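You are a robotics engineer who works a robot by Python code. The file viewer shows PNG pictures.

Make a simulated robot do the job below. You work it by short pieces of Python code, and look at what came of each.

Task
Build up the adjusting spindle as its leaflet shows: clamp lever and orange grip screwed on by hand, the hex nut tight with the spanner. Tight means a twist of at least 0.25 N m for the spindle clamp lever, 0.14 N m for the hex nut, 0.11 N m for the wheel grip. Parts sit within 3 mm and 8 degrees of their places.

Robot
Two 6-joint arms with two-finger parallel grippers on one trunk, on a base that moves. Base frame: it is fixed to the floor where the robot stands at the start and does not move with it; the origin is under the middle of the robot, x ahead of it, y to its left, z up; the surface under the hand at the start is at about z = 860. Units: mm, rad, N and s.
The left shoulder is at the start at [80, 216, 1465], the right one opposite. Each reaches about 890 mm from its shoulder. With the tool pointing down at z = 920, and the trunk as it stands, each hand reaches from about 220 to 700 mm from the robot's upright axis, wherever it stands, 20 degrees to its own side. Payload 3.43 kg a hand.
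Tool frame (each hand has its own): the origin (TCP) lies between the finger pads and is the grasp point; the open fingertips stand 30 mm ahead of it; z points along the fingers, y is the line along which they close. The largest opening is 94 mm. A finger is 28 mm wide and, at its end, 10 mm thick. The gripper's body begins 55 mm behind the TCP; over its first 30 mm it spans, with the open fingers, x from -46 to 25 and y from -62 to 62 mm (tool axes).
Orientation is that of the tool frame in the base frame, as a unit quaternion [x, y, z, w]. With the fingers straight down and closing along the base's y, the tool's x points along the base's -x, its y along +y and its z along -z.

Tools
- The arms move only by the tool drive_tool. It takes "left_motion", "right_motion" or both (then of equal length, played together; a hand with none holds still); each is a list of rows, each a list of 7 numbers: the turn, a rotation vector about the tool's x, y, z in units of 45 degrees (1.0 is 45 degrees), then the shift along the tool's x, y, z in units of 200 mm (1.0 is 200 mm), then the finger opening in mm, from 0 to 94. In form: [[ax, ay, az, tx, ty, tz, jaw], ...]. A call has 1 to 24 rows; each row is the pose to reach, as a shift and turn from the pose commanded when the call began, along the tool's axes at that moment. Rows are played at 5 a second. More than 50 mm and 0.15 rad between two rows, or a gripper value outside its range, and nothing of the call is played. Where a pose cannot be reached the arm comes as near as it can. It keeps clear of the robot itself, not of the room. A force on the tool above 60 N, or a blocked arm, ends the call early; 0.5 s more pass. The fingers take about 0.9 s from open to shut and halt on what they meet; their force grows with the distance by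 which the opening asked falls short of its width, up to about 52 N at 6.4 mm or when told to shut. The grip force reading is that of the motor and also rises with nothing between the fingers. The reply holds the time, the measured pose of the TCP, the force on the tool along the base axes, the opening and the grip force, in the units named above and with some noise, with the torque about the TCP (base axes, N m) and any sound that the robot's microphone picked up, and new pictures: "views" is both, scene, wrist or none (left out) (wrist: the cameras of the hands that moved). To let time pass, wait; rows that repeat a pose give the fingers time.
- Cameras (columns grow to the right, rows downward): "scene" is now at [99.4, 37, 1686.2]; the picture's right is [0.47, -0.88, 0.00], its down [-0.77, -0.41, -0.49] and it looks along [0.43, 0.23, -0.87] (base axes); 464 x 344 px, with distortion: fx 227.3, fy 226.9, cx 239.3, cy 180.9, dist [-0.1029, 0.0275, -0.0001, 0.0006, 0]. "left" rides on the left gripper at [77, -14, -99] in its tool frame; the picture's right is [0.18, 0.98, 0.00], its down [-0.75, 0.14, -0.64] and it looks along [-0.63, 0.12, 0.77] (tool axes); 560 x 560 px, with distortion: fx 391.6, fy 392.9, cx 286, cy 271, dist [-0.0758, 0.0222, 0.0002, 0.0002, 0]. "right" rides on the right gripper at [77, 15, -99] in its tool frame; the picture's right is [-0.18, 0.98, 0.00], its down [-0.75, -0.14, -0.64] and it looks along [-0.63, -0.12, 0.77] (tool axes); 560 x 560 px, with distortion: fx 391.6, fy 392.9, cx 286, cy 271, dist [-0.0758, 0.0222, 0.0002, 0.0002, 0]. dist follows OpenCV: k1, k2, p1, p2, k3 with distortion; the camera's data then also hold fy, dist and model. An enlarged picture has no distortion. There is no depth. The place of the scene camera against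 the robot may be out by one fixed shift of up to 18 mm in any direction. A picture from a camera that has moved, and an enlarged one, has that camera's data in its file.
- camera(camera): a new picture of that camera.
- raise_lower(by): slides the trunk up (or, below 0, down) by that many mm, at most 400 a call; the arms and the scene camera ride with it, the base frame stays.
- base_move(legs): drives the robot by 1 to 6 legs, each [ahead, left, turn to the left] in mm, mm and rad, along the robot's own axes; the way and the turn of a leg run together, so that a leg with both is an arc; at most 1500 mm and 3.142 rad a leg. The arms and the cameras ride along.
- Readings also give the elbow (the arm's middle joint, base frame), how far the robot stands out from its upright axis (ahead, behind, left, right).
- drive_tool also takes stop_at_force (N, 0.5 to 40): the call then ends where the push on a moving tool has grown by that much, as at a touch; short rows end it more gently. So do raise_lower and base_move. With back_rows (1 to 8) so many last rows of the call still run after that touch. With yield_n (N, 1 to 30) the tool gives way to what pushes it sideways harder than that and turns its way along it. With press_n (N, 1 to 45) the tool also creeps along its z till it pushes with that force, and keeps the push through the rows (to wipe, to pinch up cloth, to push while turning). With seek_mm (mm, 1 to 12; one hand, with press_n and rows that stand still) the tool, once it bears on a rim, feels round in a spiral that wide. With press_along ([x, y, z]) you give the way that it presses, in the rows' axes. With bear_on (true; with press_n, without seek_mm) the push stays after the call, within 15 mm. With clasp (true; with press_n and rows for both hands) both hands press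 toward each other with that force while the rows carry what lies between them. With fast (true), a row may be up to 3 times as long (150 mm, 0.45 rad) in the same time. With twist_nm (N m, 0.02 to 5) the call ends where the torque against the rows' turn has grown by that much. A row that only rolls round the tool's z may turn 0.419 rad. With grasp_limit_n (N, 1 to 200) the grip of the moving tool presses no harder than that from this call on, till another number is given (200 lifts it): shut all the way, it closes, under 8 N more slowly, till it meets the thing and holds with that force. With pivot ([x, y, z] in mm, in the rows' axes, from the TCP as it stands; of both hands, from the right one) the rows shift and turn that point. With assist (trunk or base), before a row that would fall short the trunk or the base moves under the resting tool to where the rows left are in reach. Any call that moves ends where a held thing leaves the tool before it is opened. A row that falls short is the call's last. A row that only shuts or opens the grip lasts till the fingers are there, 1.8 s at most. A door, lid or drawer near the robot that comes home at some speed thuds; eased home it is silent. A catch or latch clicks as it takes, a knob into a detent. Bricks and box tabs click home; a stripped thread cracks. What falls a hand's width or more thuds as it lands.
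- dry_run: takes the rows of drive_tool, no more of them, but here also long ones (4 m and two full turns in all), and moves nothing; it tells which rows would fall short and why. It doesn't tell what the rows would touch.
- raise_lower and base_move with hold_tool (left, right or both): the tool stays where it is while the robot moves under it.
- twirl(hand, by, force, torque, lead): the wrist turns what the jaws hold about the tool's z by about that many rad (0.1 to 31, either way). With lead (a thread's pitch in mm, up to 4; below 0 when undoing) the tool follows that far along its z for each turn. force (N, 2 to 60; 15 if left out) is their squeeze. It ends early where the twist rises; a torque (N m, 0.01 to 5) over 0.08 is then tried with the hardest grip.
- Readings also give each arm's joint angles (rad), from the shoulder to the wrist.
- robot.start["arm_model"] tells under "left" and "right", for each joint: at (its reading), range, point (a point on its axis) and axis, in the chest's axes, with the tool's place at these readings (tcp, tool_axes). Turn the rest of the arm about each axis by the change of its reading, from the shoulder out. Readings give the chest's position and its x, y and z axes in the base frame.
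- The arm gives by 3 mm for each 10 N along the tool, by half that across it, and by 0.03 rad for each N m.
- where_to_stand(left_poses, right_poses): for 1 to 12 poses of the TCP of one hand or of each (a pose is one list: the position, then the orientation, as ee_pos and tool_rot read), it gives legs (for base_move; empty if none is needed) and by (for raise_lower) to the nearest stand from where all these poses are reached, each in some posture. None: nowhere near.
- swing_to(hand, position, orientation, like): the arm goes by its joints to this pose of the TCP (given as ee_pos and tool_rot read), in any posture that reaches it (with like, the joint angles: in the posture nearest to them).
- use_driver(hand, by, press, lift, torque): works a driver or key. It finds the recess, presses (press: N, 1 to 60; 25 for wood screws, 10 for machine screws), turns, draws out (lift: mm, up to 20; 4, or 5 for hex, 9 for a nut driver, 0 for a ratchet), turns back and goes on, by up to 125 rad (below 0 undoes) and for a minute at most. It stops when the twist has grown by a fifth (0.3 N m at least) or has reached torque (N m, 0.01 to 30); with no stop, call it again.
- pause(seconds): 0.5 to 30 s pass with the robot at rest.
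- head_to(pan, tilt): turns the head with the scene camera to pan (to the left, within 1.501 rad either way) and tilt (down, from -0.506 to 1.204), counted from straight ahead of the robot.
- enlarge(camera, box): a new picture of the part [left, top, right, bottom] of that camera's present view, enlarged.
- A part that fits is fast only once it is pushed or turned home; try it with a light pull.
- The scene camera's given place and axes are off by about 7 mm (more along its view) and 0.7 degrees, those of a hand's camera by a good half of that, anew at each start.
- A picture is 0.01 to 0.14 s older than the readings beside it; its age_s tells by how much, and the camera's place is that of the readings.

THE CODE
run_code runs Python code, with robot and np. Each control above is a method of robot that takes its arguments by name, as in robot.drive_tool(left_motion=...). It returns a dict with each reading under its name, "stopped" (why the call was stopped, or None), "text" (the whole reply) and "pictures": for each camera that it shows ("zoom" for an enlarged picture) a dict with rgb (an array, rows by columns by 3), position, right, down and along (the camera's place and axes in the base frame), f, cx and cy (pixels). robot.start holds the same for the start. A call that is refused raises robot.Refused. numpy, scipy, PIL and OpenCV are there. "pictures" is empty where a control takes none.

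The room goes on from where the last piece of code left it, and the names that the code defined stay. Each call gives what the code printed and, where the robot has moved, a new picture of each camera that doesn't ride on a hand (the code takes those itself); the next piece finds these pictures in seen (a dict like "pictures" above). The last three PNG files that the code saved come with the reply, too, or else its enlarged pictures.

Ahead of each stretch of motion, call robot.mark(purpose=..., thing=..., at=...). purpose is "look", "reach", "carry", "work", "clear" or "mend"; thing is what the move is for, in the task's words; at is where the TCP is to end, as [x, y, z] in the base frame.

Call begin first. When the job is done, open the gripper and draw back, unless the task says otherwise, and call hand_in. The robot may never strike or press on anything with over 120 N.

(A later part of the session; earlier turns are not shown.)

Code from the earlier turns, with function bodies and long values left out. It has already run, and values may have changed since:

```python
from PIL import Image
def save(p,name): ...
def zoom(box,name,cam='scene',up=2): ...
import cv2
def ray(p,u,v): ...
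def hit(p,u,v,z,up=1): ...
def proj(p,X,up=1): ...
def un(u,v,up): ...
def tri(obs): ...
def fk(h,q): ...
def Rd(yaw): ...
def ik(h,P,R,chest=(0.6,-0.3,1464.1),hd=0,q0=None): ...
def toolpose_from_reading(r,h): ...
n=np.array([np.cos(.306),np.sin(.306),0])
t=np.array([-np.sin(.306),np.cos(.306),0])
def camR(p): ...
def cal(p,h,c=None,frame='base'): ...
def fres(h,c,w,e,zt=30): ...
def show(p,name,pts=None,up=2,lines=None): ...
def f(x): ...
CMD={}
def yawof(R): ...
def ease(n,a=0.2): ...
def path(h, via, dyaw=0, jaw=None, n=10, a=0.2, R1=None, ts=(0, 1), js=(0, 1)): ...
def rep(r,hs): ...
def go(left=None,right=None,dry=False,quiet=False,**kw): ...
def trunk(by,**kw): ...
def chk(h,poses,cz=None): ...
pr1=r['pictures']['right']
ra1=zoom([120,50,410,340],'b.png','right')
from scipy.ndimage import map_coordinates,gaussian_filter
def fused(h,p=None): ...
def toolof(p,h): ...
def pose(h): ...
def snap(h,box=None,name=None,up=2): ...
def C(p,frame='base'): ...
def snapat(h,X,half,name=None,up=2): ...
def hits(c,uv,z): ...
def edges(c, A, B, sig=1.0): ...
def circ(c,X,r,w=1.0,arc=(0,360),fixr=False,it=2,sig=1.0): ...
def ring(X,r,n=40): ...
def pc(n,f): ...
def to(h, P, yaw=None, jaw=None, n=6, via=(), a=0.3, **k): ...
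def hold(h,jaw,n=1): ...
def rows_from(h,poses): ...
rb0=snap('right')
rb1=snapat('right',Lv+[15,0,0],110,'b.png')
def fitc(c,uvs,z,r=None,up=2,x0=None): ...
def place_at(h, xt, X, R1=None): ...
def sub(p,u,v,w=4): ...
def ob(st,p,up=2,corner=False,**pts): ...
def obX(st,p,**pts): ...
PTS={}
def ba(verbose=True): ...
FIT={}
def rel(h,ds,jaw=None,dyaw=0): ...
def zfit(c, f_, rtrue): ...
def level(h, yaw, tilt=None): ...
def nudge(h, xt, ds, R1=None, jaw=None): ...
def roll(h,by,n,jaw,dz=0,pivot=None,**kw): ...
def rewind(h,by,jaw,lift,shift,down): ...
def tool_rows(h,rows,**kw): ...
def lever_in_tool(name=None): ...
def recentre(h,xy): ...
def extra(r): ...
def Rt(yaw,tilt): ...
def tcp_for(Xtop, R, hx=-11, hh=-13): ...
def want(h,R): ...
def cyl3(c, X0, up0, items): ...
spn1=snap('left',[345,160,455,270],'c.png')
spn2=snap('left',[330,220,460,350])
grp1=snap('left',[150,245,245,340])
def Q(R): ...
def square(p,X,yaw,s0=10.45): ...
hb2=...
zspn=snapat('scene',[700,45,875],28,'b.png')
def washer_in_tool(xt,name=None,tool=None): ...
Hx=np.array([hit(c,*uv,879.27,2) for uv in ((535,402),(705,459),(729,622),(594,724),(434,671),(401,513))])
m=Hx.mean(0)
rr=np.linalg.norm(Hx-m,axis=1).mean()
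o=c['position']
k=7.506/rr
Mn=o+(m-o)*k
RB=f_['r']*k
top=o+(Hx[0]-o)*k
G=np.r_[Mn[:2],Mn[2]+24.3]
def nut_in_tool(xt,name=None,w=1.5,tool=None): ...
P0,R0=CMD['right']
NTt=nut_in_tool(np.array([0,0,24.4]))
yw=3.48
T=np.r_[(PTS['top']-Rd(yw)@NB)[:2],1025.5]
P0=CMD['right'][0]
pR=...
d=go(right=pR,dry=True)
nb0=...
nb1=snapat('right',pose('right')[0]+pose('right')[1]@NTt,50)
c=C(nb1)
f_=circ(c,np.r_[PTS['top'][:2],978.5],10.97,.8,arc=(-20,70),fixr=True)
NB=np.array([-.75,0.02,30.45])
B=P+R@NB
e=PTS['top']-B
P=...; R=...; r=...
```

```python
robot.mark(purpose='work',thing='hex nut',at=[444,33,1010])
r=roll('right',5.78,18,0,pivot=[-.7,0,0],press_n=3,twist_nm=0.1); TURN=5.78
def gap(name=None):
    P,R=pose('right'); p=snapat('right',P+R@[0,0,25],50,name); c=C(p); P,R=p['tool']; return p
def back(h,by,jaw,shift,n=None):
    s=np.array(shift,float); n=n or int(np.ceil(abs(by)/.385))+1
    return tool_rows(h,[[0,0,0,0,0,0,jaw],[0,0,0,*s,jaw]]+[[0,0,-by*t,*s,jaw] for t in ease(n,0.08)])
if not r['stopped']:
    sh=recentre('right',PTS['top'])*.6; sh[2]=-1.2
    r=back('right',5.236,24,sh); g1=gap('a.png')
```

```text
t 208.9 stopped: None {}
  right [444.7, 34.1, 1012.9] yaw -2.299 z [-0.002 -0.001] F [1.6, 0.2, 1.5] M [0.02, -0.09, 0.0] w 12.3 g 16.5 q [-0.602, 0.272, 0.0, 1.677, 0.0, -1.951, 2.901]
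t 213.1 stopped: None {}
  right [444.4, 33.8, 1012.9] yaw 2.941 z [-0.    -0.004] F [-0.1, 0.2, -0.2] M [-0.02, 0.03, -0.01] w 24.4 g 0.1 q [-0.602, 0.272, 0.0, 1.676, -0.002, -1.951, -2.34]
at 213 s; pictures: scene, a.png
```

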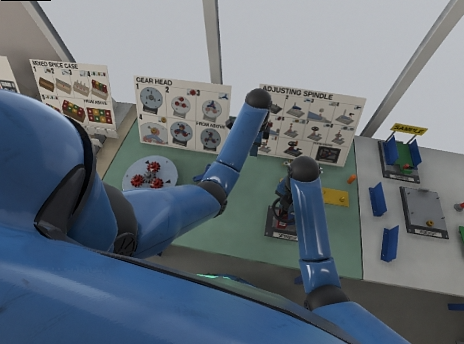

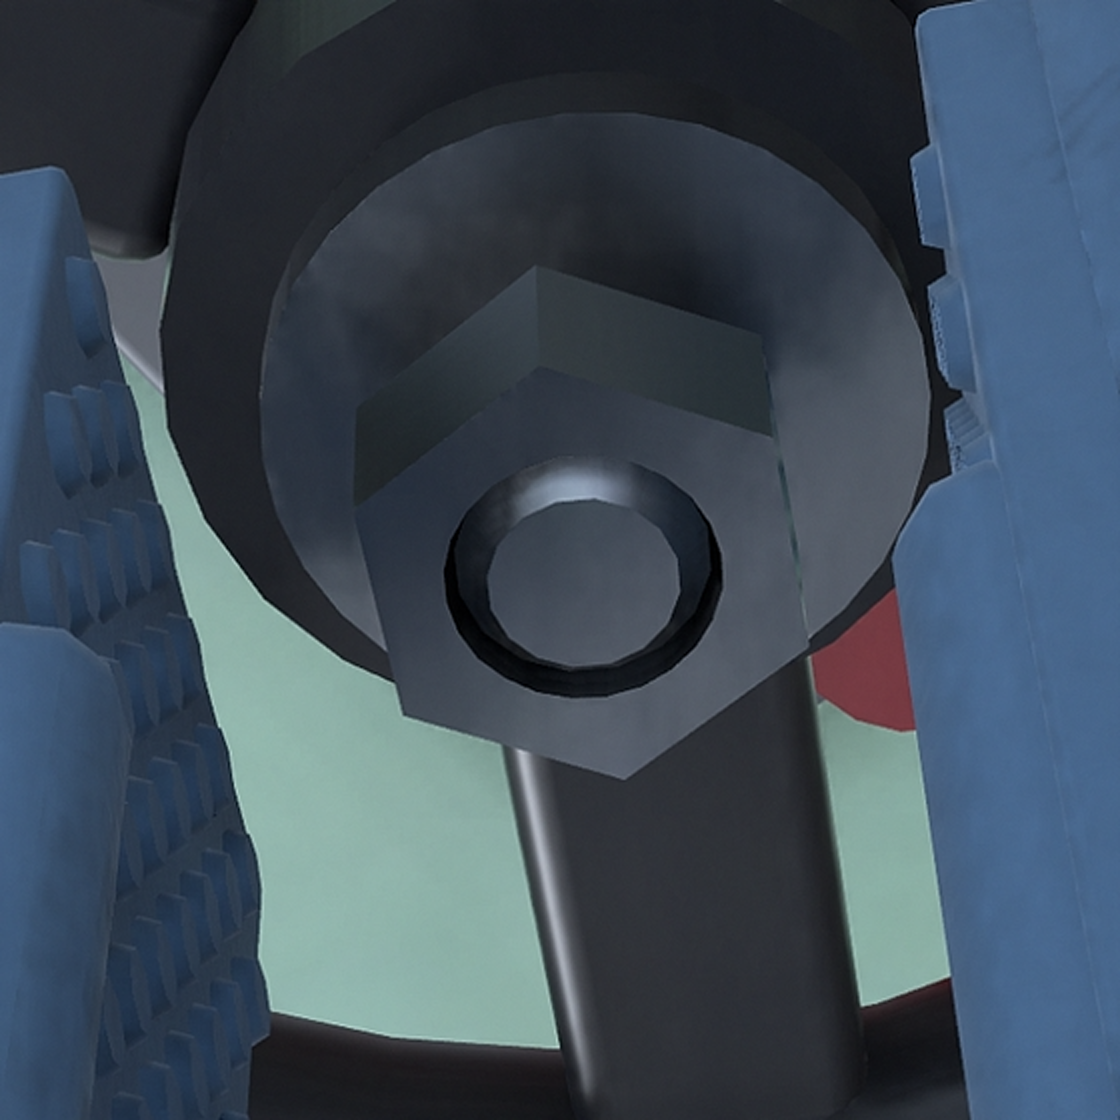

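```python
def nutgap(p,verbose=True):
    c=C(p); P,R=p['tool']; best=None
    for dx in (-1,0,1):
        for dy_ in (-1,0,1):
            try: f_=circ(c,PTS['top']+[dx*.7,dy_*.7,0],2.98,.5,it=3)
            except Exception: continue
            sc=f_['n']-300*f_['e']-100*abs(f_['r']-2.98)
            if best is None or sc>best[0]: best=(sc,f_)
    ft=best[1]; A=ft['X']; v=(A-c['position']); hv=v[:2]/np.linalg.norm(v[:2]); k=np.linalg.norm(v[:2])/-v[2]; az=np.degrees(np.arctan2(hv[1],hv[0]))
    fw=circ(c,np.r_[A[:2],978],10.97,.9,arc=(az+110,az+250),it=3,fixr=True); zw=978+((fw['X'][:2]-np.array([-.13,-.3])-A[:2])@hv)/k
    bn=None
    for z in np.arange(984,989,.25):
        V=np.array([np.r_[A[:2]+7.506*np.array([np.cos(a),np.sin(a)]),z] for a in yawof(R)+np.arange(7)*np.pi/3]); s_=0
        for i in range(6):
            M=V[i]+np.linspace(.2,.8,8)[:,None]*(V[i+1]-V[i]); nn=(V[i]+V[i+1])/2-np.r_[A[:2],z]; nn/=np.linalg.norm(nn); a_,b_=proj(c,M-.12*nn),proj(c,M+.12*nn); im=np.asarray(c['rgb'],float)
            s_+=sum(np.abs(map_coordinates(im[...,j],a_.T[::-1],order=1)-map_coordinates(im[...,j],b_.T[::-1],order=1)).clip(0,25).sum() for j in range(3))
        if bn is None or s_>bn[0]: bn=(s_,z)
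    x=R.T@(np.r_[A[:2],bn[1]]-P); print('top n',ft['n'],ft['r'],'washer top %.2f (n %d) nut top %.2f gap %.2f'%(zw,fw['n'],bn[1],bn[1]-6.5-zw),'nut in tool',x); return x
x=nutgap(g1)
def stroke(x,by,n=16,twist=.07,lim=10):
    dx=float(np.clip(x[0],-1,1))*.6; dy_=float(np.clip(x[1],-1,1))*.6
    r=tool_rows('right',[[0,0,0,dx,dy_,0,20],[0,0,0,dx,dy_,0,0]],grasp_limit_n=lim)
    assert 11<r['right_width']<14.2
    return roll('right',by,n,0,dz=by*1.25/2/np.pi,twist_nm=twist)
r=stroke(x,5.236)
if not r['stopped']:
    TURN+=5.236; sh=recentre('right',PTS['top'])*.5; sh[2]=-.5; r=back('right',5.236,24,sh); g2=gap('a.png'); x=nutgap(g2)
```

```text
top n 89 3.011 washer top 977.77 (n 85) nut top 987.75 gap 3.48 nut in tool [-0.866  0.36  25.494]
t 214.5 stopped: None {}
  right [445.0, 33.7, 1012.8] yaw 2.933 z [-0.004 -0.004] F [0.0, 0.0, 0.4] M [0.04, -0.02, -0.02] w 12.5 g 6.7 q [-0.602, 0.271, 0.0, 1.677, -0.002, -1.953, -2.334]
t 218.1 stopped: None {}
  right [445.1, 34.0, 1011.3] yaw -2.301 z [-0.006 -0.005] F [1.2, -0.3, 1.5] M [0.05, 0.01, -0.03] w 12.7 g 7.0 q [-0.6, 0.274, 0.0, 1.672, 0.0, -1.951, 2.901]
t 222.5 stopped: None {}
  right [443.2, 32.7, 1011.6] yaw 2.939 z [-0.003 -0.006] F [-0.3, 0.4, -0.3] M [-0.06, 0.02, 0.02] w 23.5 g 0.0 q [-0.602, 0.269, 0.0, 1.679, -0.002, -1.951, -2.34]
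top n 76 3.066 washer top 977.73 (n 83) nut top 986.50 gap 2.27 nut in tool [ 0.43  -1.109 25.787]
at 222 s; pictures: scene, a.png
```

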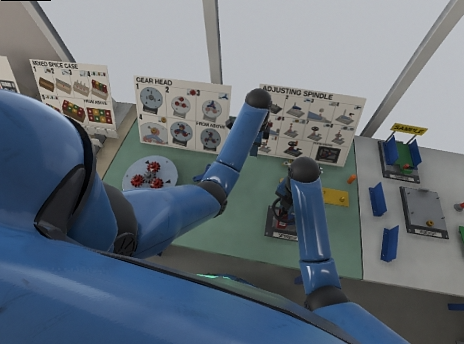

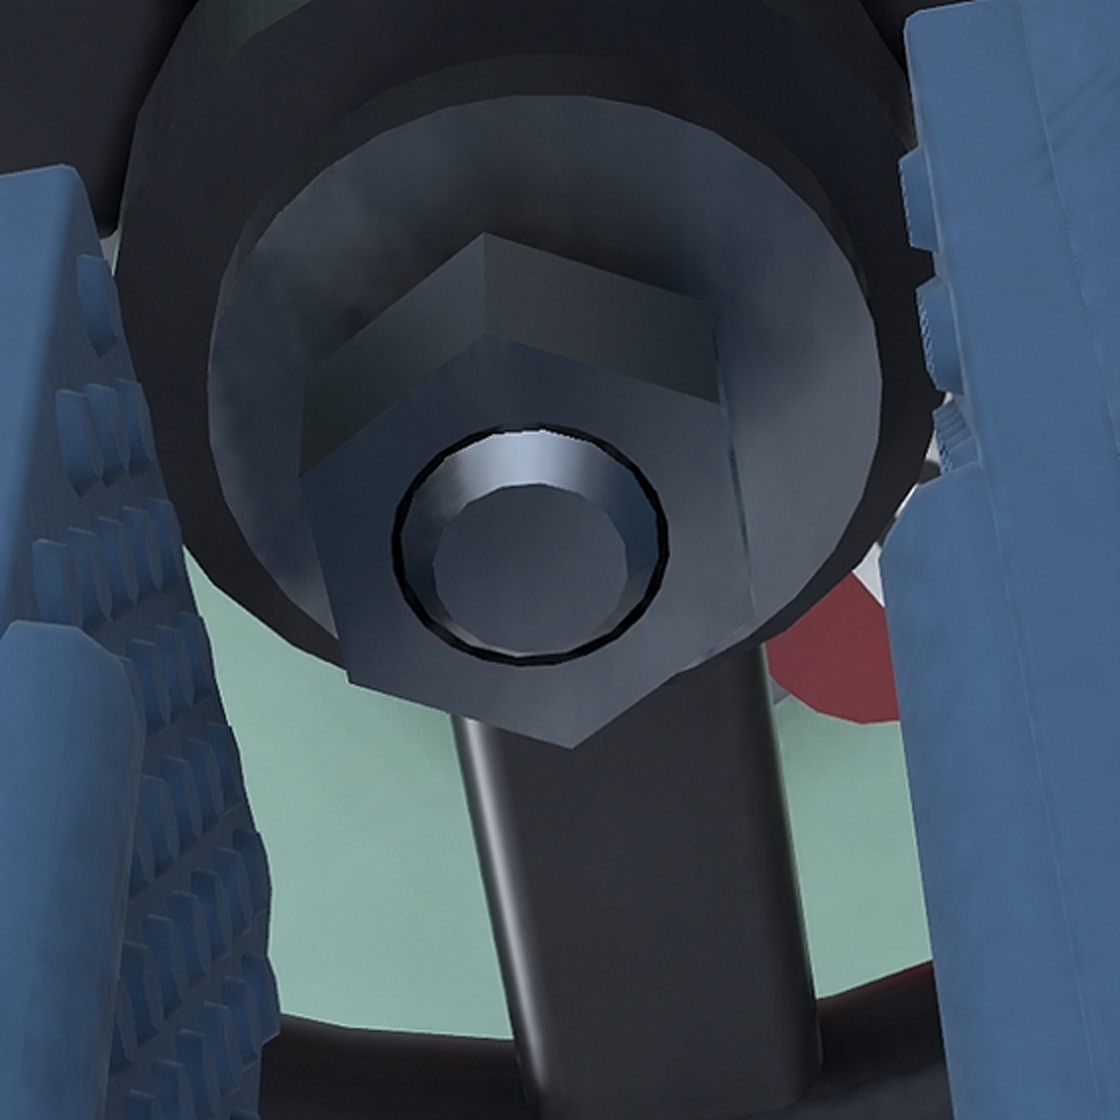

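```python
r=stroke(x,5.236)
if not r['stopped']:
    TURN+=5.236; r=back('right',5.236,24,[0,0,0]); g3=gap('b.png'); x=nutgap(g3)
    r=stroke(x,5.236,n=22)
    if not r['stopped']: TURN+=5.236
    g4=gap('a.png'); x=nutgap(g4); extra(r); print(TURN/2/np.pi)
```

```text
t 224.8 stopped: None {}
  right [444.0, 33.9, 1011.9] yaw 2.937 z [-0.007 -0.005] F [-1.2, -0.6, 0.2] M [-0.01, 0.03, 0.03] w 12.8 g 11.6 q [-0.602, 0.272, 0.0, 1.674, -0.002, -1.955, -2.335]
t 228.4 stopped: None {}
  right [444.0, 32.5, 1011.0] yaw -2.301 z [-0.002  0.005] F [2.3, 1.9, 0.5] M [0.04, -0.04, 0.03] w 12.8 g 10.3 q [-0.597, 0.264, 0.0, 1.684, 0.005, -1.946, 2.901]
t 232.6 stopped: None {}
  right [442.6, 34.5, 1013.2] yaw 2.937 z [-0.005 -0.006] F [1.0, 0.3, 0.7] M [0.02, 0.0, 0.01] w 23.5 g 0.1 q [-0.602, 0.272, 0.0, 1.677, 0.002, -1.957, -2.335]
top n 78 3.004 washer top 977.78 (n 85) nut top 985.75 gap 1.47 nut in tool [ 0.615  0.084 27.632]
t 233.7 stopped: None {}
  right [444.3, 33.6, 1011.9] yaw 2.939 z [-0.002 -0.002] F [-1.2, 0.4, -1.4] M [0.0, -0.02, 0.01] w 12.4 g 16.3 q [-0.6, 0.269, 0.0, 1.679, 0.0, -1.95, -2.339]
t 239.0 stopped: None {}
  right [444.2, 33.9, 1011.6] yaw -2.299 z [ 0.001 -0.002] F [-0.5, -0.7, 3.7] M [0.0, 0.07, -0.02] w 12.5 g 11.0 q [-0.602, 0.269, 0.0, 1.674, -0.002, -1.946, 2.901]
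top n 79 3.063 washer top 977.98 (n 66) nut top 984.25 gap -0.23 nut in tool [-0.64  -0.125 27.201]
['time_s: 239.0']
3.419921417158647
at 239 s; pictures: scene, b.png, a.png
```

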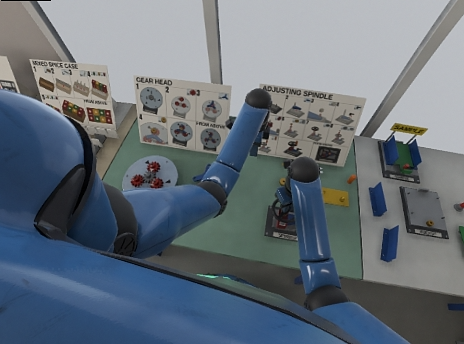

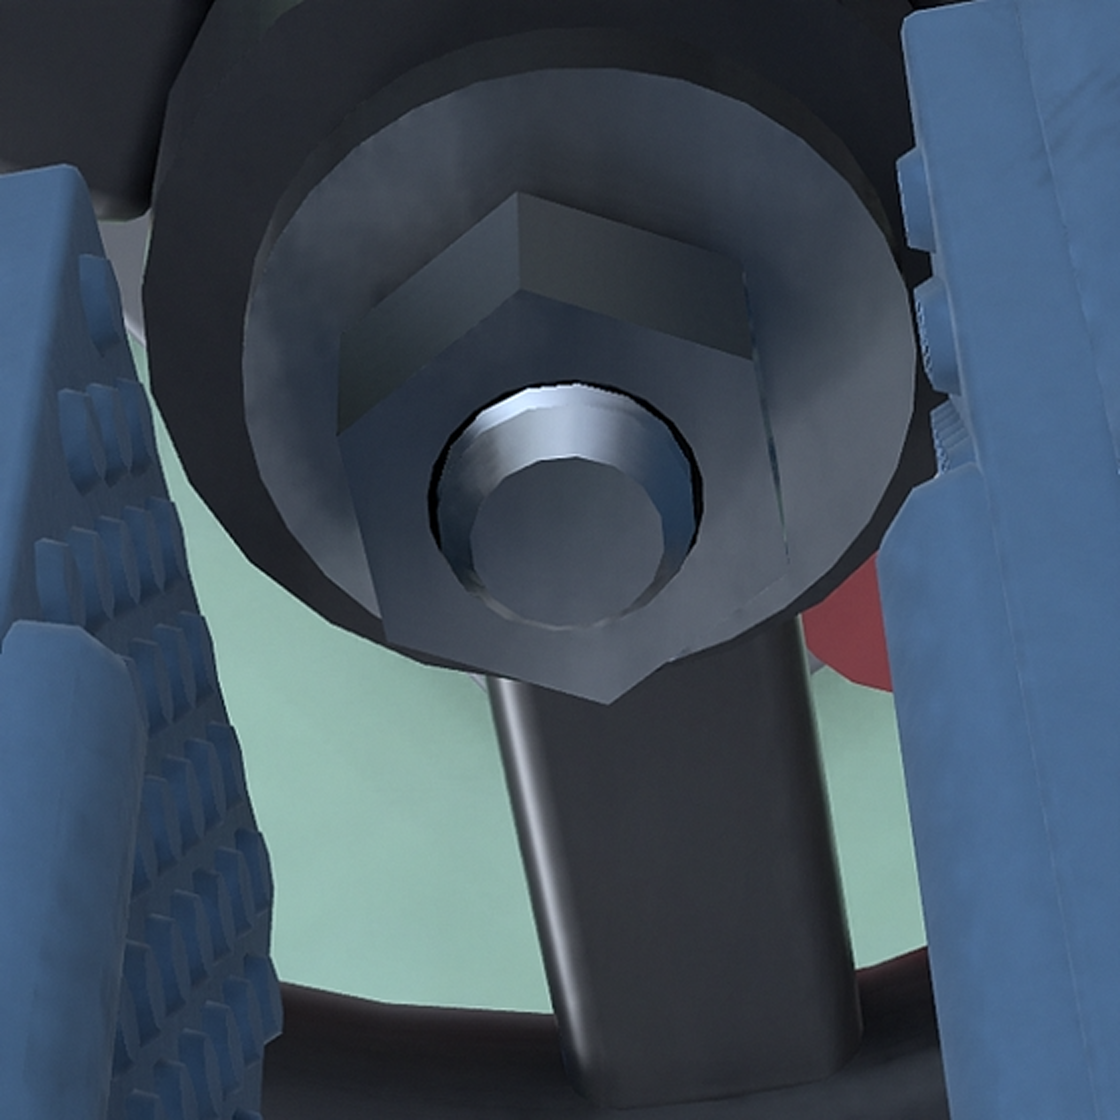

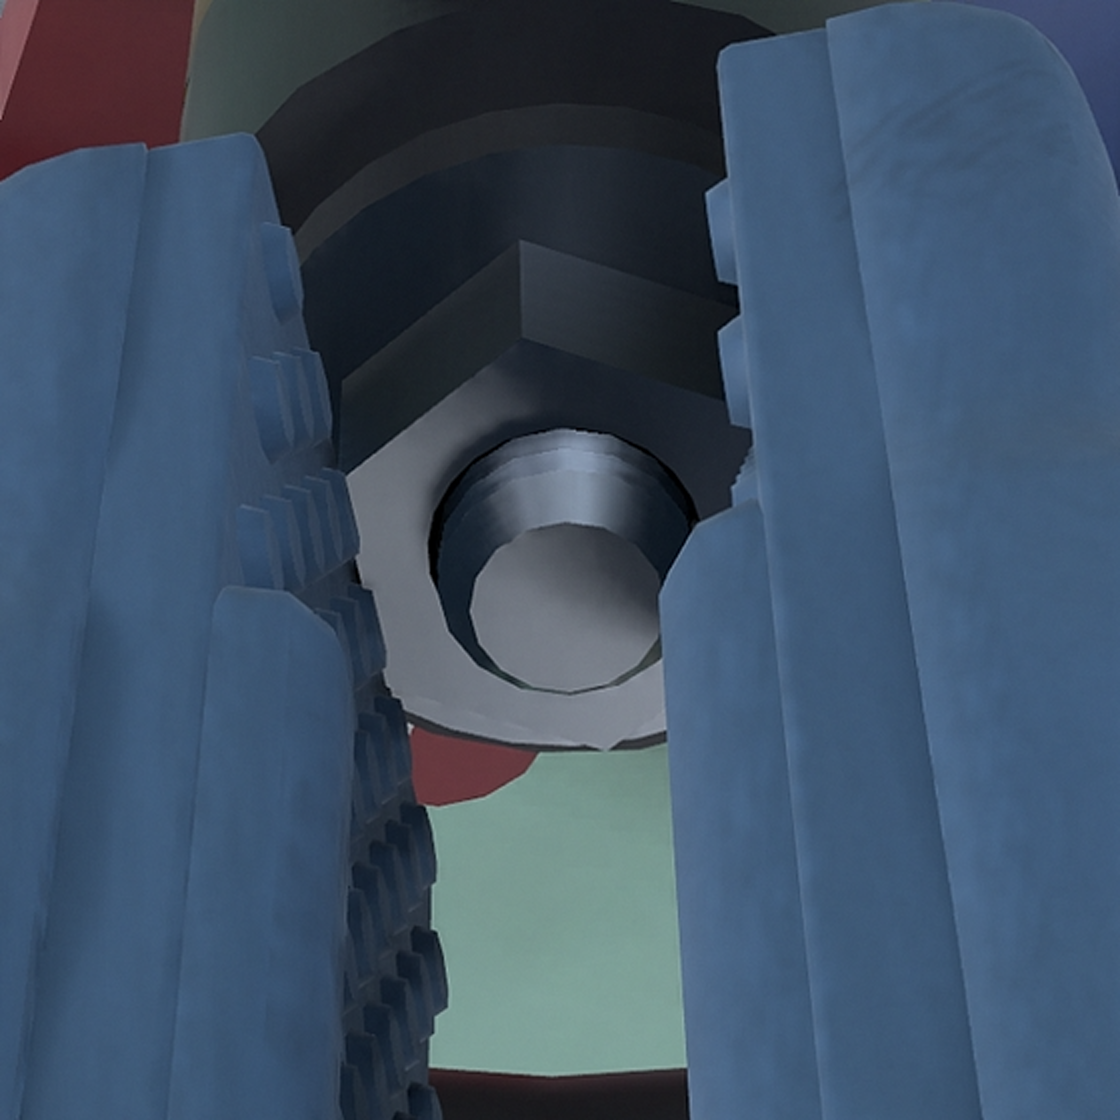

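```python
r=back('right',2.094,24,[0,0,1.2]); g5=gap(); x=nutgap(g5)
r=stroke(x,2.094,n=20,twist=.05,lim=8); extra(r)
g6=gap('a.png'); x=nutgap(g6)
```

```text
t 241.7 stopped: None {}
  right [443.7, 33.5, 1009.4] yaw -0.204 z [-0.004  0.   ] F [-0.3, 0.0, 0.4] M [0.0, -0.01, -0.01] w 23.6 g 0.0 q [-0.6, 0.269, 0.0, 1.67, 0.003, -1.941, 0.803]
top n 79 3.06 washer top 977.20 (n 90) nut top 984.50 gap 0.80 nut in tool [-0.747 -0.483 25.013]
t 243.1 stopped: None {}
  right [444.7, 33.0, 1009.4] yaw -0.202 z [-0.004  0.002] F [2.2, 1.7, -0.3] M [0.05, -0.01, 0.04] w 12.9 g 10.2 q [-0.597, 0.267, 0.0, 1.67, 0.003, -1.939, 0.799]
t 248.2 stopped: None {}
  right [444.3, 33.1, 1009.9] yaw -2.297 z [-0.003 -0.003] F [-2.4, -1.2, 0.3] M [-0.05, 0.0, 0.05] w 12.8 g 9.6 q [-0.599, 0.267, 0.0, 1.67, 0.002, -1.941, 2.897]
['time_s: 248.2']
top n 81 3.093 washer top 977.70 (n 52) nut top 985.50 gap 1.30 nut in tool [-0.271 -0.167 24.222]
at 248 s; pictures: scene, a.png
```

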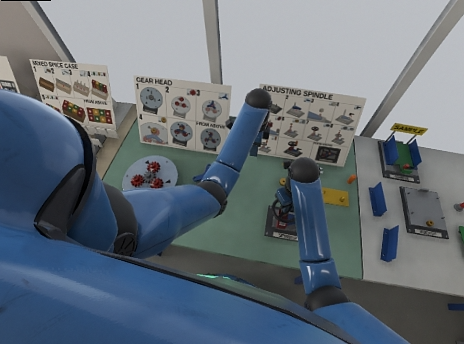

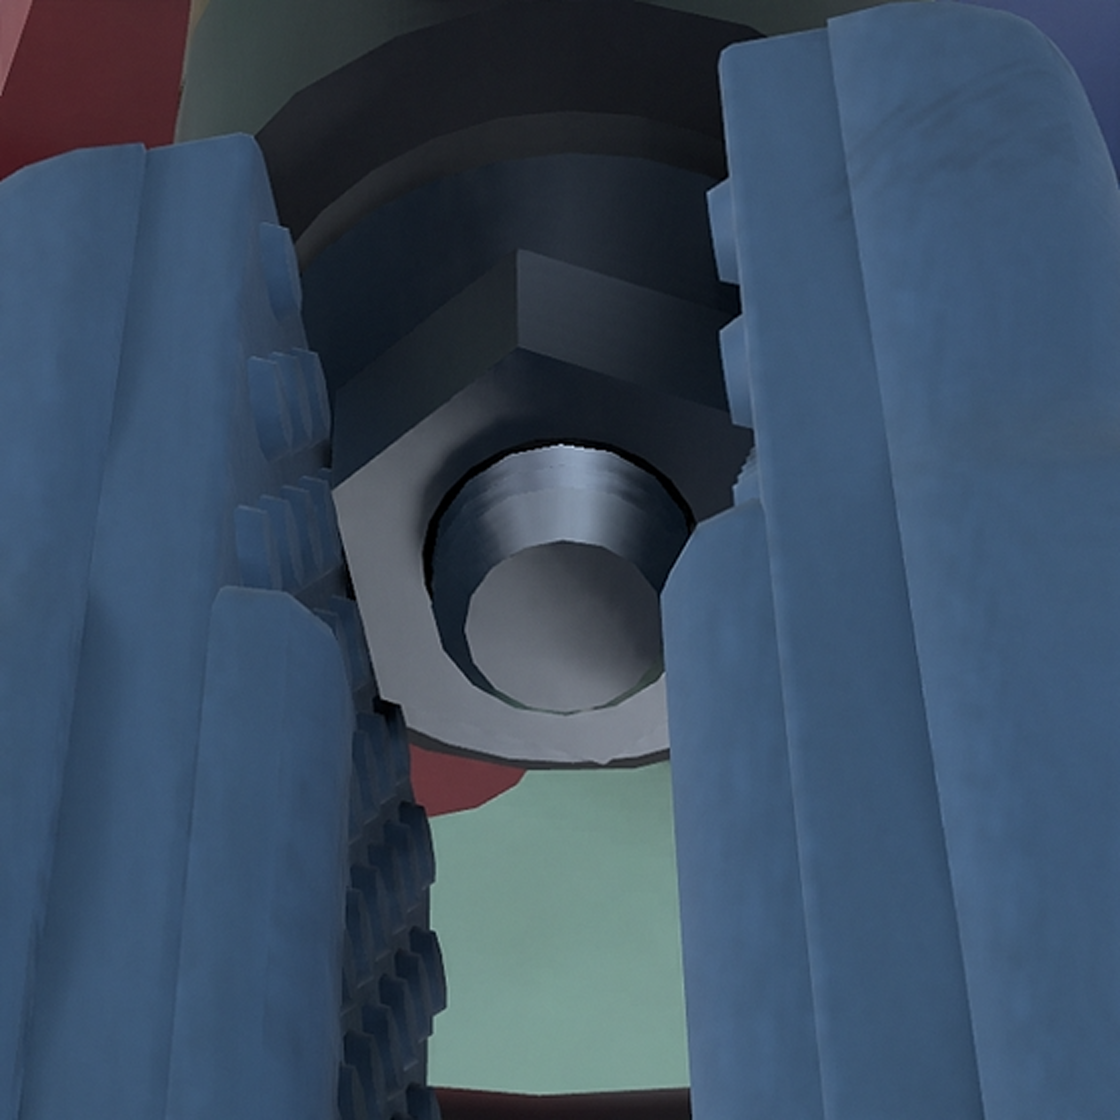

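```python
def CF(p,st): return C(dict(p,tool=FIT[st]))
RC,e_=tri([(CF(pr1,'r1'),1018,484,2),(CF(spn1,'l16'),838,546,2)]); print('ring',RC,e_,hit(C(zspn),208,286,RC[2],2))
OE=hit(CF(ra1,'r1'),800,828,RC[2]-2,2); print('open end',OE,hit(C(zspn),760,397,RC[2]-2,2),np.linalg.norm(OE-RC),np.degrees(np.arctan2(*(OE-RC)[[1,0]])))
for uv in ((282,240),(264,385),(567,285),(554,432)): X=hit(C(zspn),*uv,872,2); print('rest',X,(X-RC)@t,(X-RC)@n)
print(RC@n,RC@t)
print('grip base',fitc(CF(rb1,'r3'),[(633,982),(648,955),(672,940),(700,935),(730,942),(752,962)],860,x0=[722,-160]))
zg=snapat('scene',[722,-160,885],25,'a.png'); show(grp1,'b.png'); show(rb0,'c.png')
```

```text
ring [686.391 112.605 878.146] [0.84, 0.84] [685.959 116.405 878.146]
open end [727.4   -34.267 876.146] [725.035 -28.914 876.146] 152.50354793555823 -74.39939484484165
rest [714.022 104.629 872.   ] -15.929724186711411 23.9451422678183
rest [667.675  91.186 872.   ] -14.786377856187679 -24.299187347857377
rest [737.521  29.463 872.   ] -94.68248752638746 23.70910608509945
rest [691.     16.382 872.   ] -93.14139735964572 -24.591638894937372
688.4273538279793 -99.39889222347375
grip base (array([-110542.512,   22500.751,     860.   ]), 113563.23, 2.696)
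at 248 s; pictures: a.png, b.png, c.png
```

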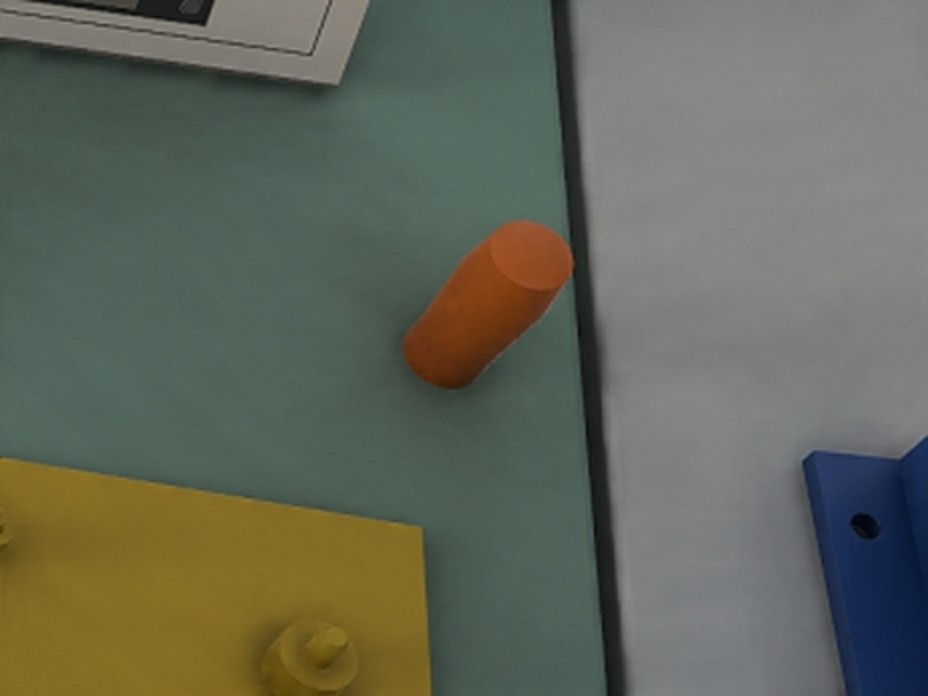

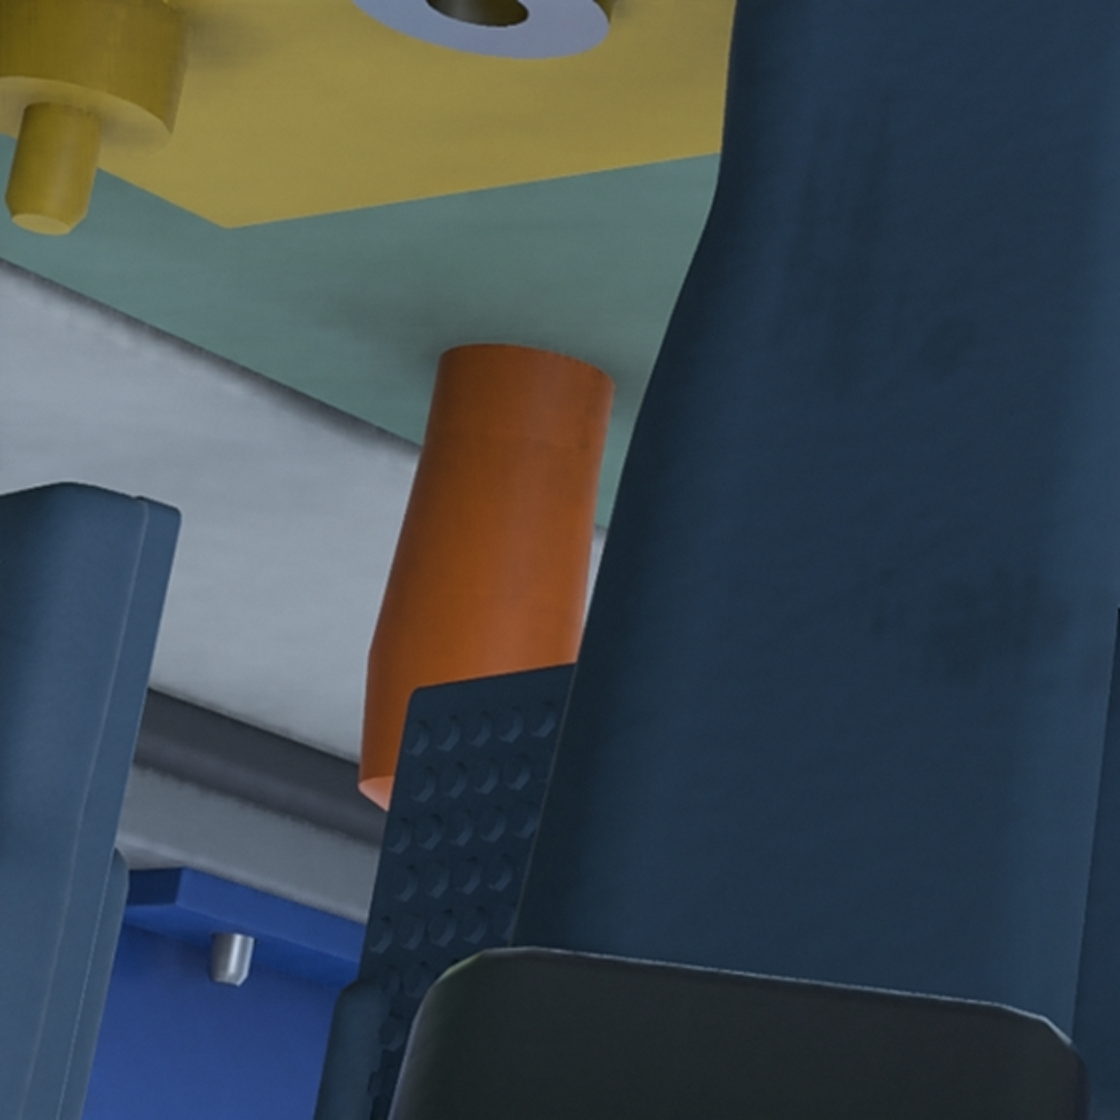

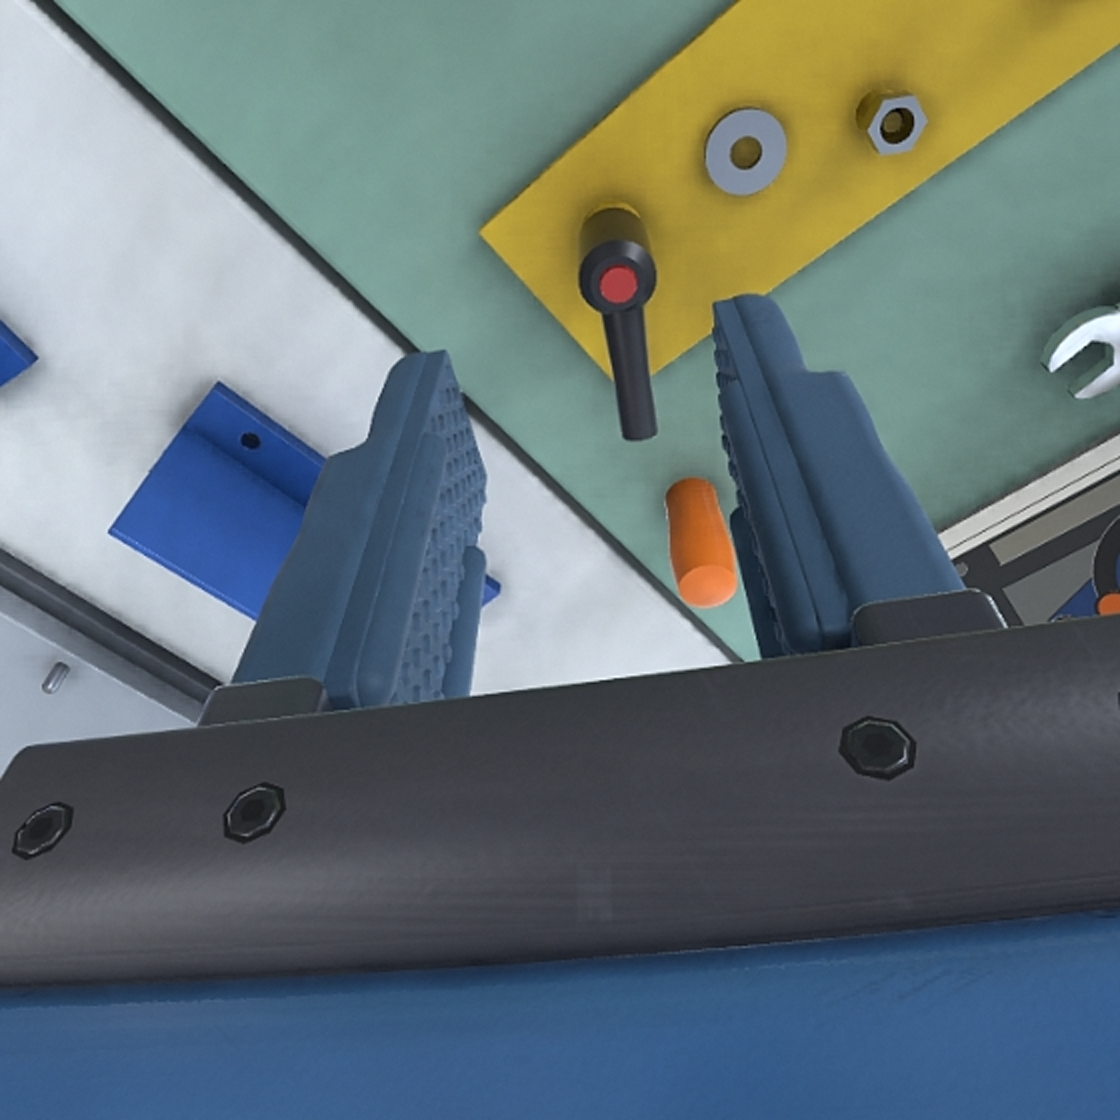

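```python
gb_=fitc(CF(rb1,'r3'),[(633,982),(648,955),(672,940),(700,935),(730,942),(752,962)],860,8.3,x0=[745,-158]); print(gb_)
GTop,e_=tri([(CF(rb0,'r3'),708,587,2),(C(zg),531,255,2)]); print(GTop,e_,[hit(CF(rb0,'r3'),708,587,z,2) for z in (900,905,910)],hit(C(zg),442,354,860,2))
GP=hit(CF(rb0,'r3'),708,587,906,2)
ys=np.radians(-74.5); ds=np.array([np.cos(ys),np.sin(ys),0]); SG=RC+ds*62; print(SG)
for cz in (1334,1320,1300,1280):
    print(cz); chk('left',[(np.r_[SG[:2],900],Rd(ys),0)],cz); chk('right',[(np.r_[GP[:2],914],Rd(-1.),0)],cz)
```

```text
(array([ 740.756, -166.021,  860.   ]), 8.3, 0.357)
[ 751.771 -166.3    895.056] [2.25, 2.25] [array([ 749.303, -167.288,  900.   ]), array([ 744.501, -166.562,  905.   ]), array([ 739.699, -165.836,  910.   ])] [ 739.648 -161.266  860.   ]
[702.96   52.86  878.146]
1334
left max err 0.0 min margin 0.318 q end [-0.256  1.063  0.     0.353  0.    -1.417 -1.045]
right max err 6.6 min margin 0.182 q end [-0.074  1.15   0.     0.217 -0.    -1.31   1.075]
1320
left max err 0.0 min margin 0.451 q end [-0.256  1.02   0.     0.486  0.    -1.507 -1.045]
right max err 4.6 min margin 0.182 q end [-0.074  1.171  0.     0.217 -0.    -1.348  1.075]
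1300
left max err 0.0 min margin 0.413 q end [-0.256  0.997  0.     0.597  0.    -1.594 -1.045]
right max err 2.1 min margin 0.182 q end [-0.074  1.201  0.     0.217 -0.    -1.401  1.075]
1280
left max err 0.0 min margin 0.342 q end [-0.256  0.989  0.     0.675  0.    -1.665 -1.045]
right max err 0.0 min margin 0.253 q end [-0.074  1.198  0.     0.288 -0.    -1.486  1.075]
at 248 s; pictures: none, as the robot has not moved
```

```python
GP=np.array([741.5,-166.1,908.])
robot.mark(purpose='clear',thing='hex nut',at=[480,15,1028])
r=go(right=hold('right',26,1),quiet=True); g7=gap(); P0=CMD['right'][0]
pR=path('right',[P0+[0,0,16],[500,0,1032],[660,-115,1065],[GP[0],GP[1],1112]],dyaw=3.0,jaw=38,n=20,a=.25,ts=(.1,1),js=(.2,.6),R1=Rd(.7))
pL=path('left',[[SG[0],SG[1],1052]],jaw=30,n=20,a=.3,R1=Rd(ys))
chk('left',pL);chk('right',pR); d=go(pL,pR,dry=True); print(np.array([p[0] for p in pR[:5]]))
if 'every row' in d['text']:
    robot.mark(purpose='reach',thing='spanner',at=[float(SG[0]),float(SG[1]),900])
    r=go(pL,pR,fast=True); ka0=snapat('left',SG,200); oa0=snapat('right',GP-[0,0,20],60)
    r=trunk(-112)
    ka1=snapat('left',SG,200,'a.png'); ka2=snapat('left',RC,55,'b.png'); oa1=snapat('right',GP-[0,0,20],70,'c.png')
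```

```text
left max err 0.0 min margin 0.078 q end [-0.256  1.023  0.     0.472  0.    -1.495 -1.044]
right max err 0.0 min margin 0.015 q end [-0.075  1.14   0.     0.42  -0.    -1.56  -0.625]
every row is in reach
[[ 443.92    33.408 1017.149]
 [ 443.929   33.403 1025.841]
 [ 449.834   30.001 1028.233]
 [ 468.77    18.958 1029.829]
 [ 494.765    3.309 1031.401]]
t 253.7 stopped: None {}
  left [703.5, 53.2, 1050.3] yaw -1.294 z [ 0.006 -0.005] F [0.1, -0.2, 0.6] M [0.01, 0.02, 0.01] w 30.8 g 0.1 q [-0.253, 1.019, 0.0, 0.478, 0.003, -1.491, -1.042]
  right [741.9, -167.8, 1111.2] yaw 0.700 z [-0.001  0.004] F [-0.1, -0.2, -0.4] M [0.02, -0.04, -0.03] w 37.8 g 0.0 q [-0.07, 1.169, 0.0, 0.358, 0.007, -1.527, -0.632]
t 255.6 stopped: None {}
  left [703.4, 53.5, 939.6] yaw -1.294 z [ 0.006 -0.005] F [0.0, 0.0, -0.5] M [0.01, 0.0, 0.01] w 30.8 g 0.1 q [-0.253, 1.021, 0.0, 0.476, 0.003, -1.491, -1.042]
  right [742.0, -167.6, 999.0] yaw 0.698 z [0.001 0.009] F [0.1, 0.2, 0.6] M [0.01, -0.06, 0.0] w 37.8 g 0.0 q [-0.07, 1.168, 0.0, 0.36, 0.005, -1.529, -0.628]
[-0.3, -0.2, 1362.3] [-694.0, 146.0]
at 256 s; pictures: scene, a.png, b.png, c.png
```

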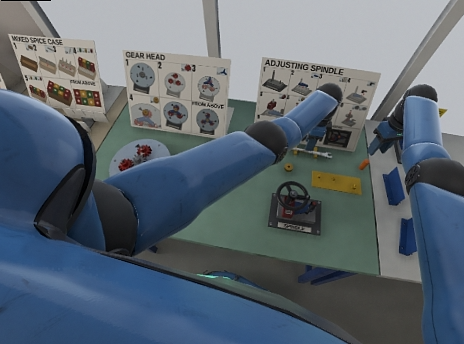

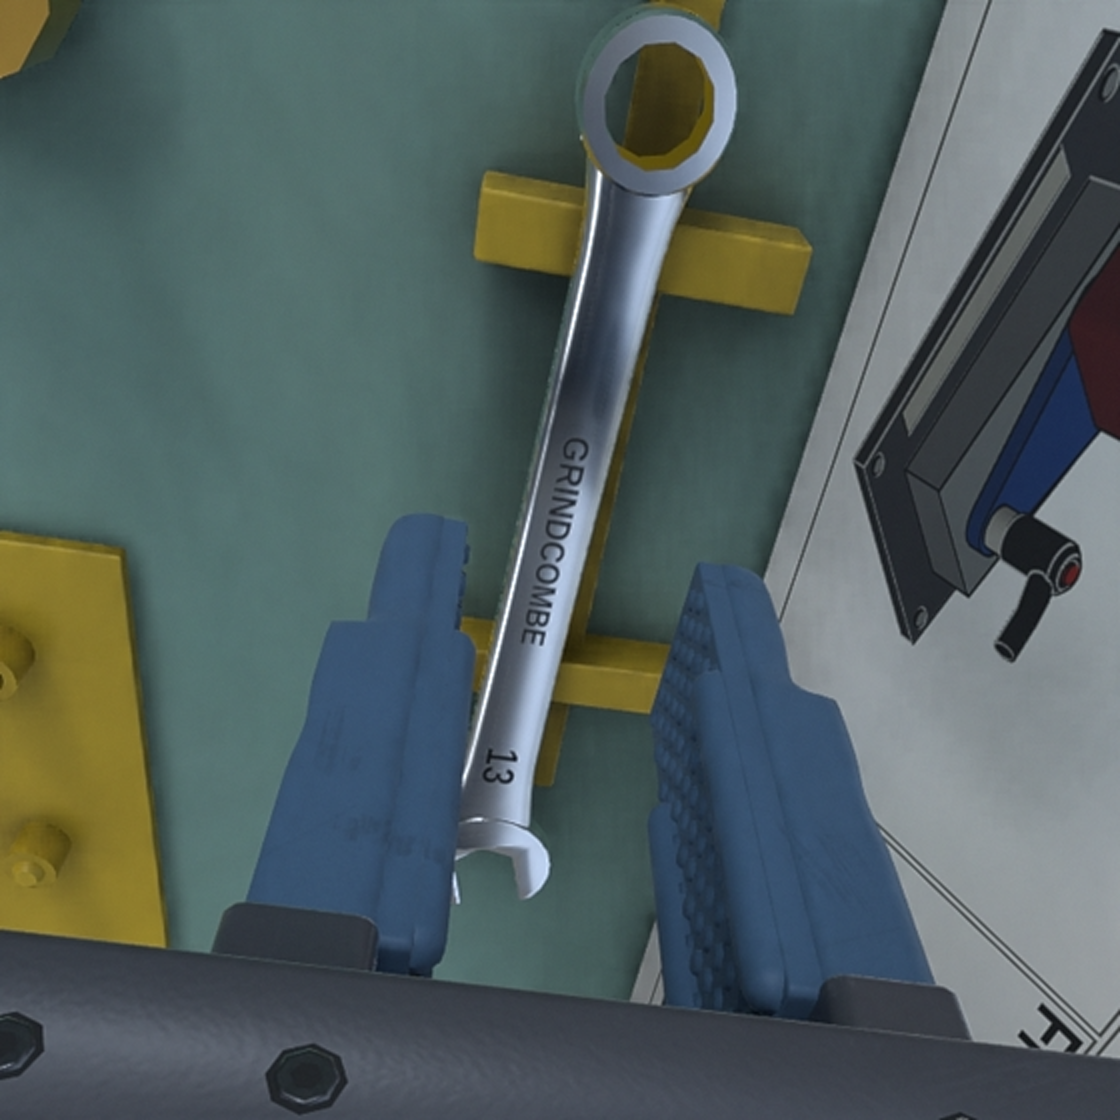

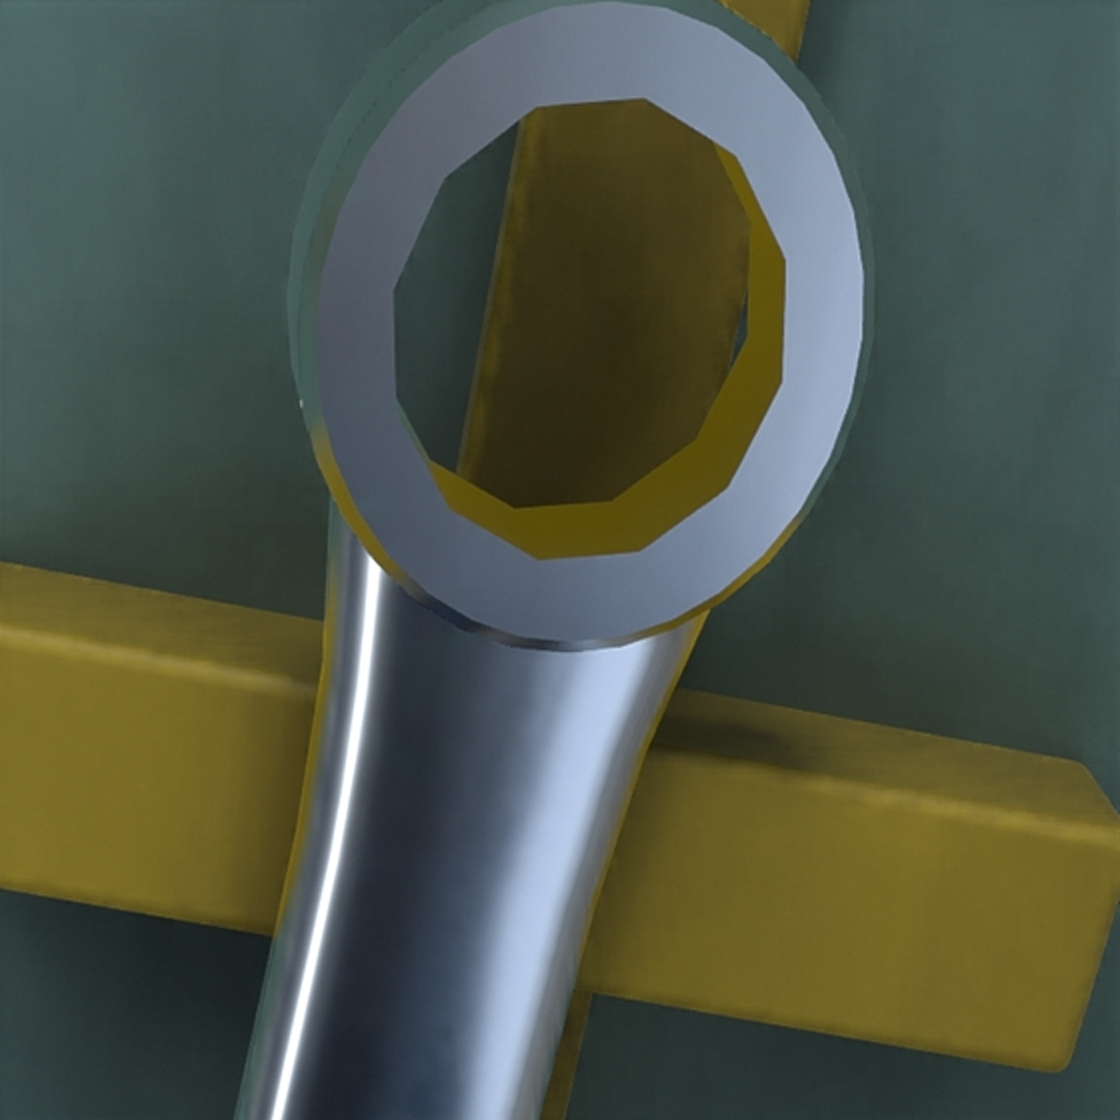

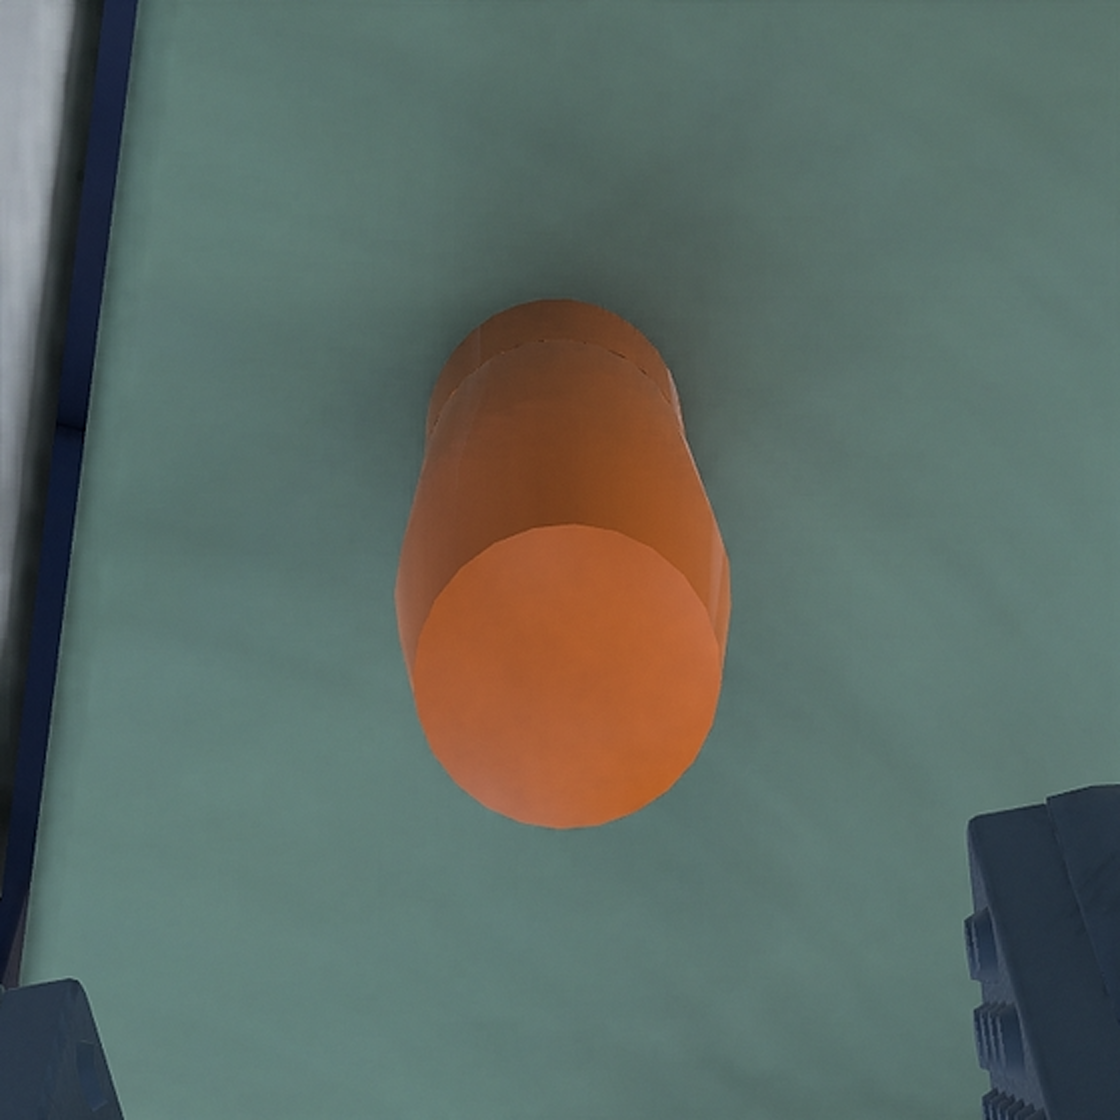

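```python
c=C(ka2); V=np.array([hit(c,*uv,878.1,2) for uv in ((644,98),(737,157),(786,262),(783,381),(727,488),(639,551),(538,559),(449,506),(397,404),(394,290),(445,177),(538,106))]); m=V.mean(0); print(m,np.linalg.norm(V-m,axis=1),np.degrees(np.arctan2(*(V-m)[:,[1,0]].T))%30)
RC2=m
def ortho(c,center,z,half,res,yaw=0,name='a.png',hv=None):
    hv=hv or half; a=np.arange(-half,half,res); b=np.arange(-hv,hv,res); A,B=np.meshgrid(a,b); ex=np.array([np.cos(yaw),np.sin(yaw),0]); ey=np.array([np.sin(yaw),-np.cos(yaw),0])
    X=np.r_[center[:2],z]+A.reshape(-1,1)*ex+B.reshape(-1,1)*ey; uv=proj(c,X).astype('float32'); im=cv2.remap(np.asarray(c['rgb']).astype('uint8'),uv[:,0].reshape(A.shape),uv[:,1].reshape(A.shape),cv2.INTER_CUBIC)
    if name: Image.fromarray(im).save(name)
    return im
mid=m+ds*72
ims=[ortho(C(p),mid,876,92,.16,ys,None,22) for p in (ka0,ka1)]+[ortho(CF(ra1,'r1'),mid,876,92,.16,ys,None,22)]
Image.fromarray(np.vstack(ims)).save('a.png'); show(spn2,'b.png')
c=C(oa1); ft=circ(c,hit(c,567,680,908,2),8.5,1,it=3); pc('top',ft); fb_=circ(c,np.r_[ft['X'][:2],860],8.4,1.5,arc=(150,280),it=3); pc('bottom',fb_); print([hit(c,*proj(c,ft['X'])[0],z) for z in (906,908,910,912)])
```

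```text
[687.437 113.014 878.1  ] [7.432 7.426 7.421 7.454 7.422 7.441 7.483 7.455 7.395 7.427 7.414 7.412] [15.038 14.55  14.657 15.289 14.689 14.905 14.923 14.55  13.721 15.325 14.949 14.596]
top [ 741.417 -166.45   908.   ] r 9.424 n 86 e 0.034
bottom [ 741.535 -166.334  860.   ] r 9.46 n 90 e 0.019
[array([ 742.06, -166.03,  906.  ]), array([ 741.417, -166.45 ,  908.   ]), array([ 740.773, -166.871,  910.   ]), array([ 740.129, -167.291,  912.   ])]
at 256 s; pictures: a.png, b.png
```

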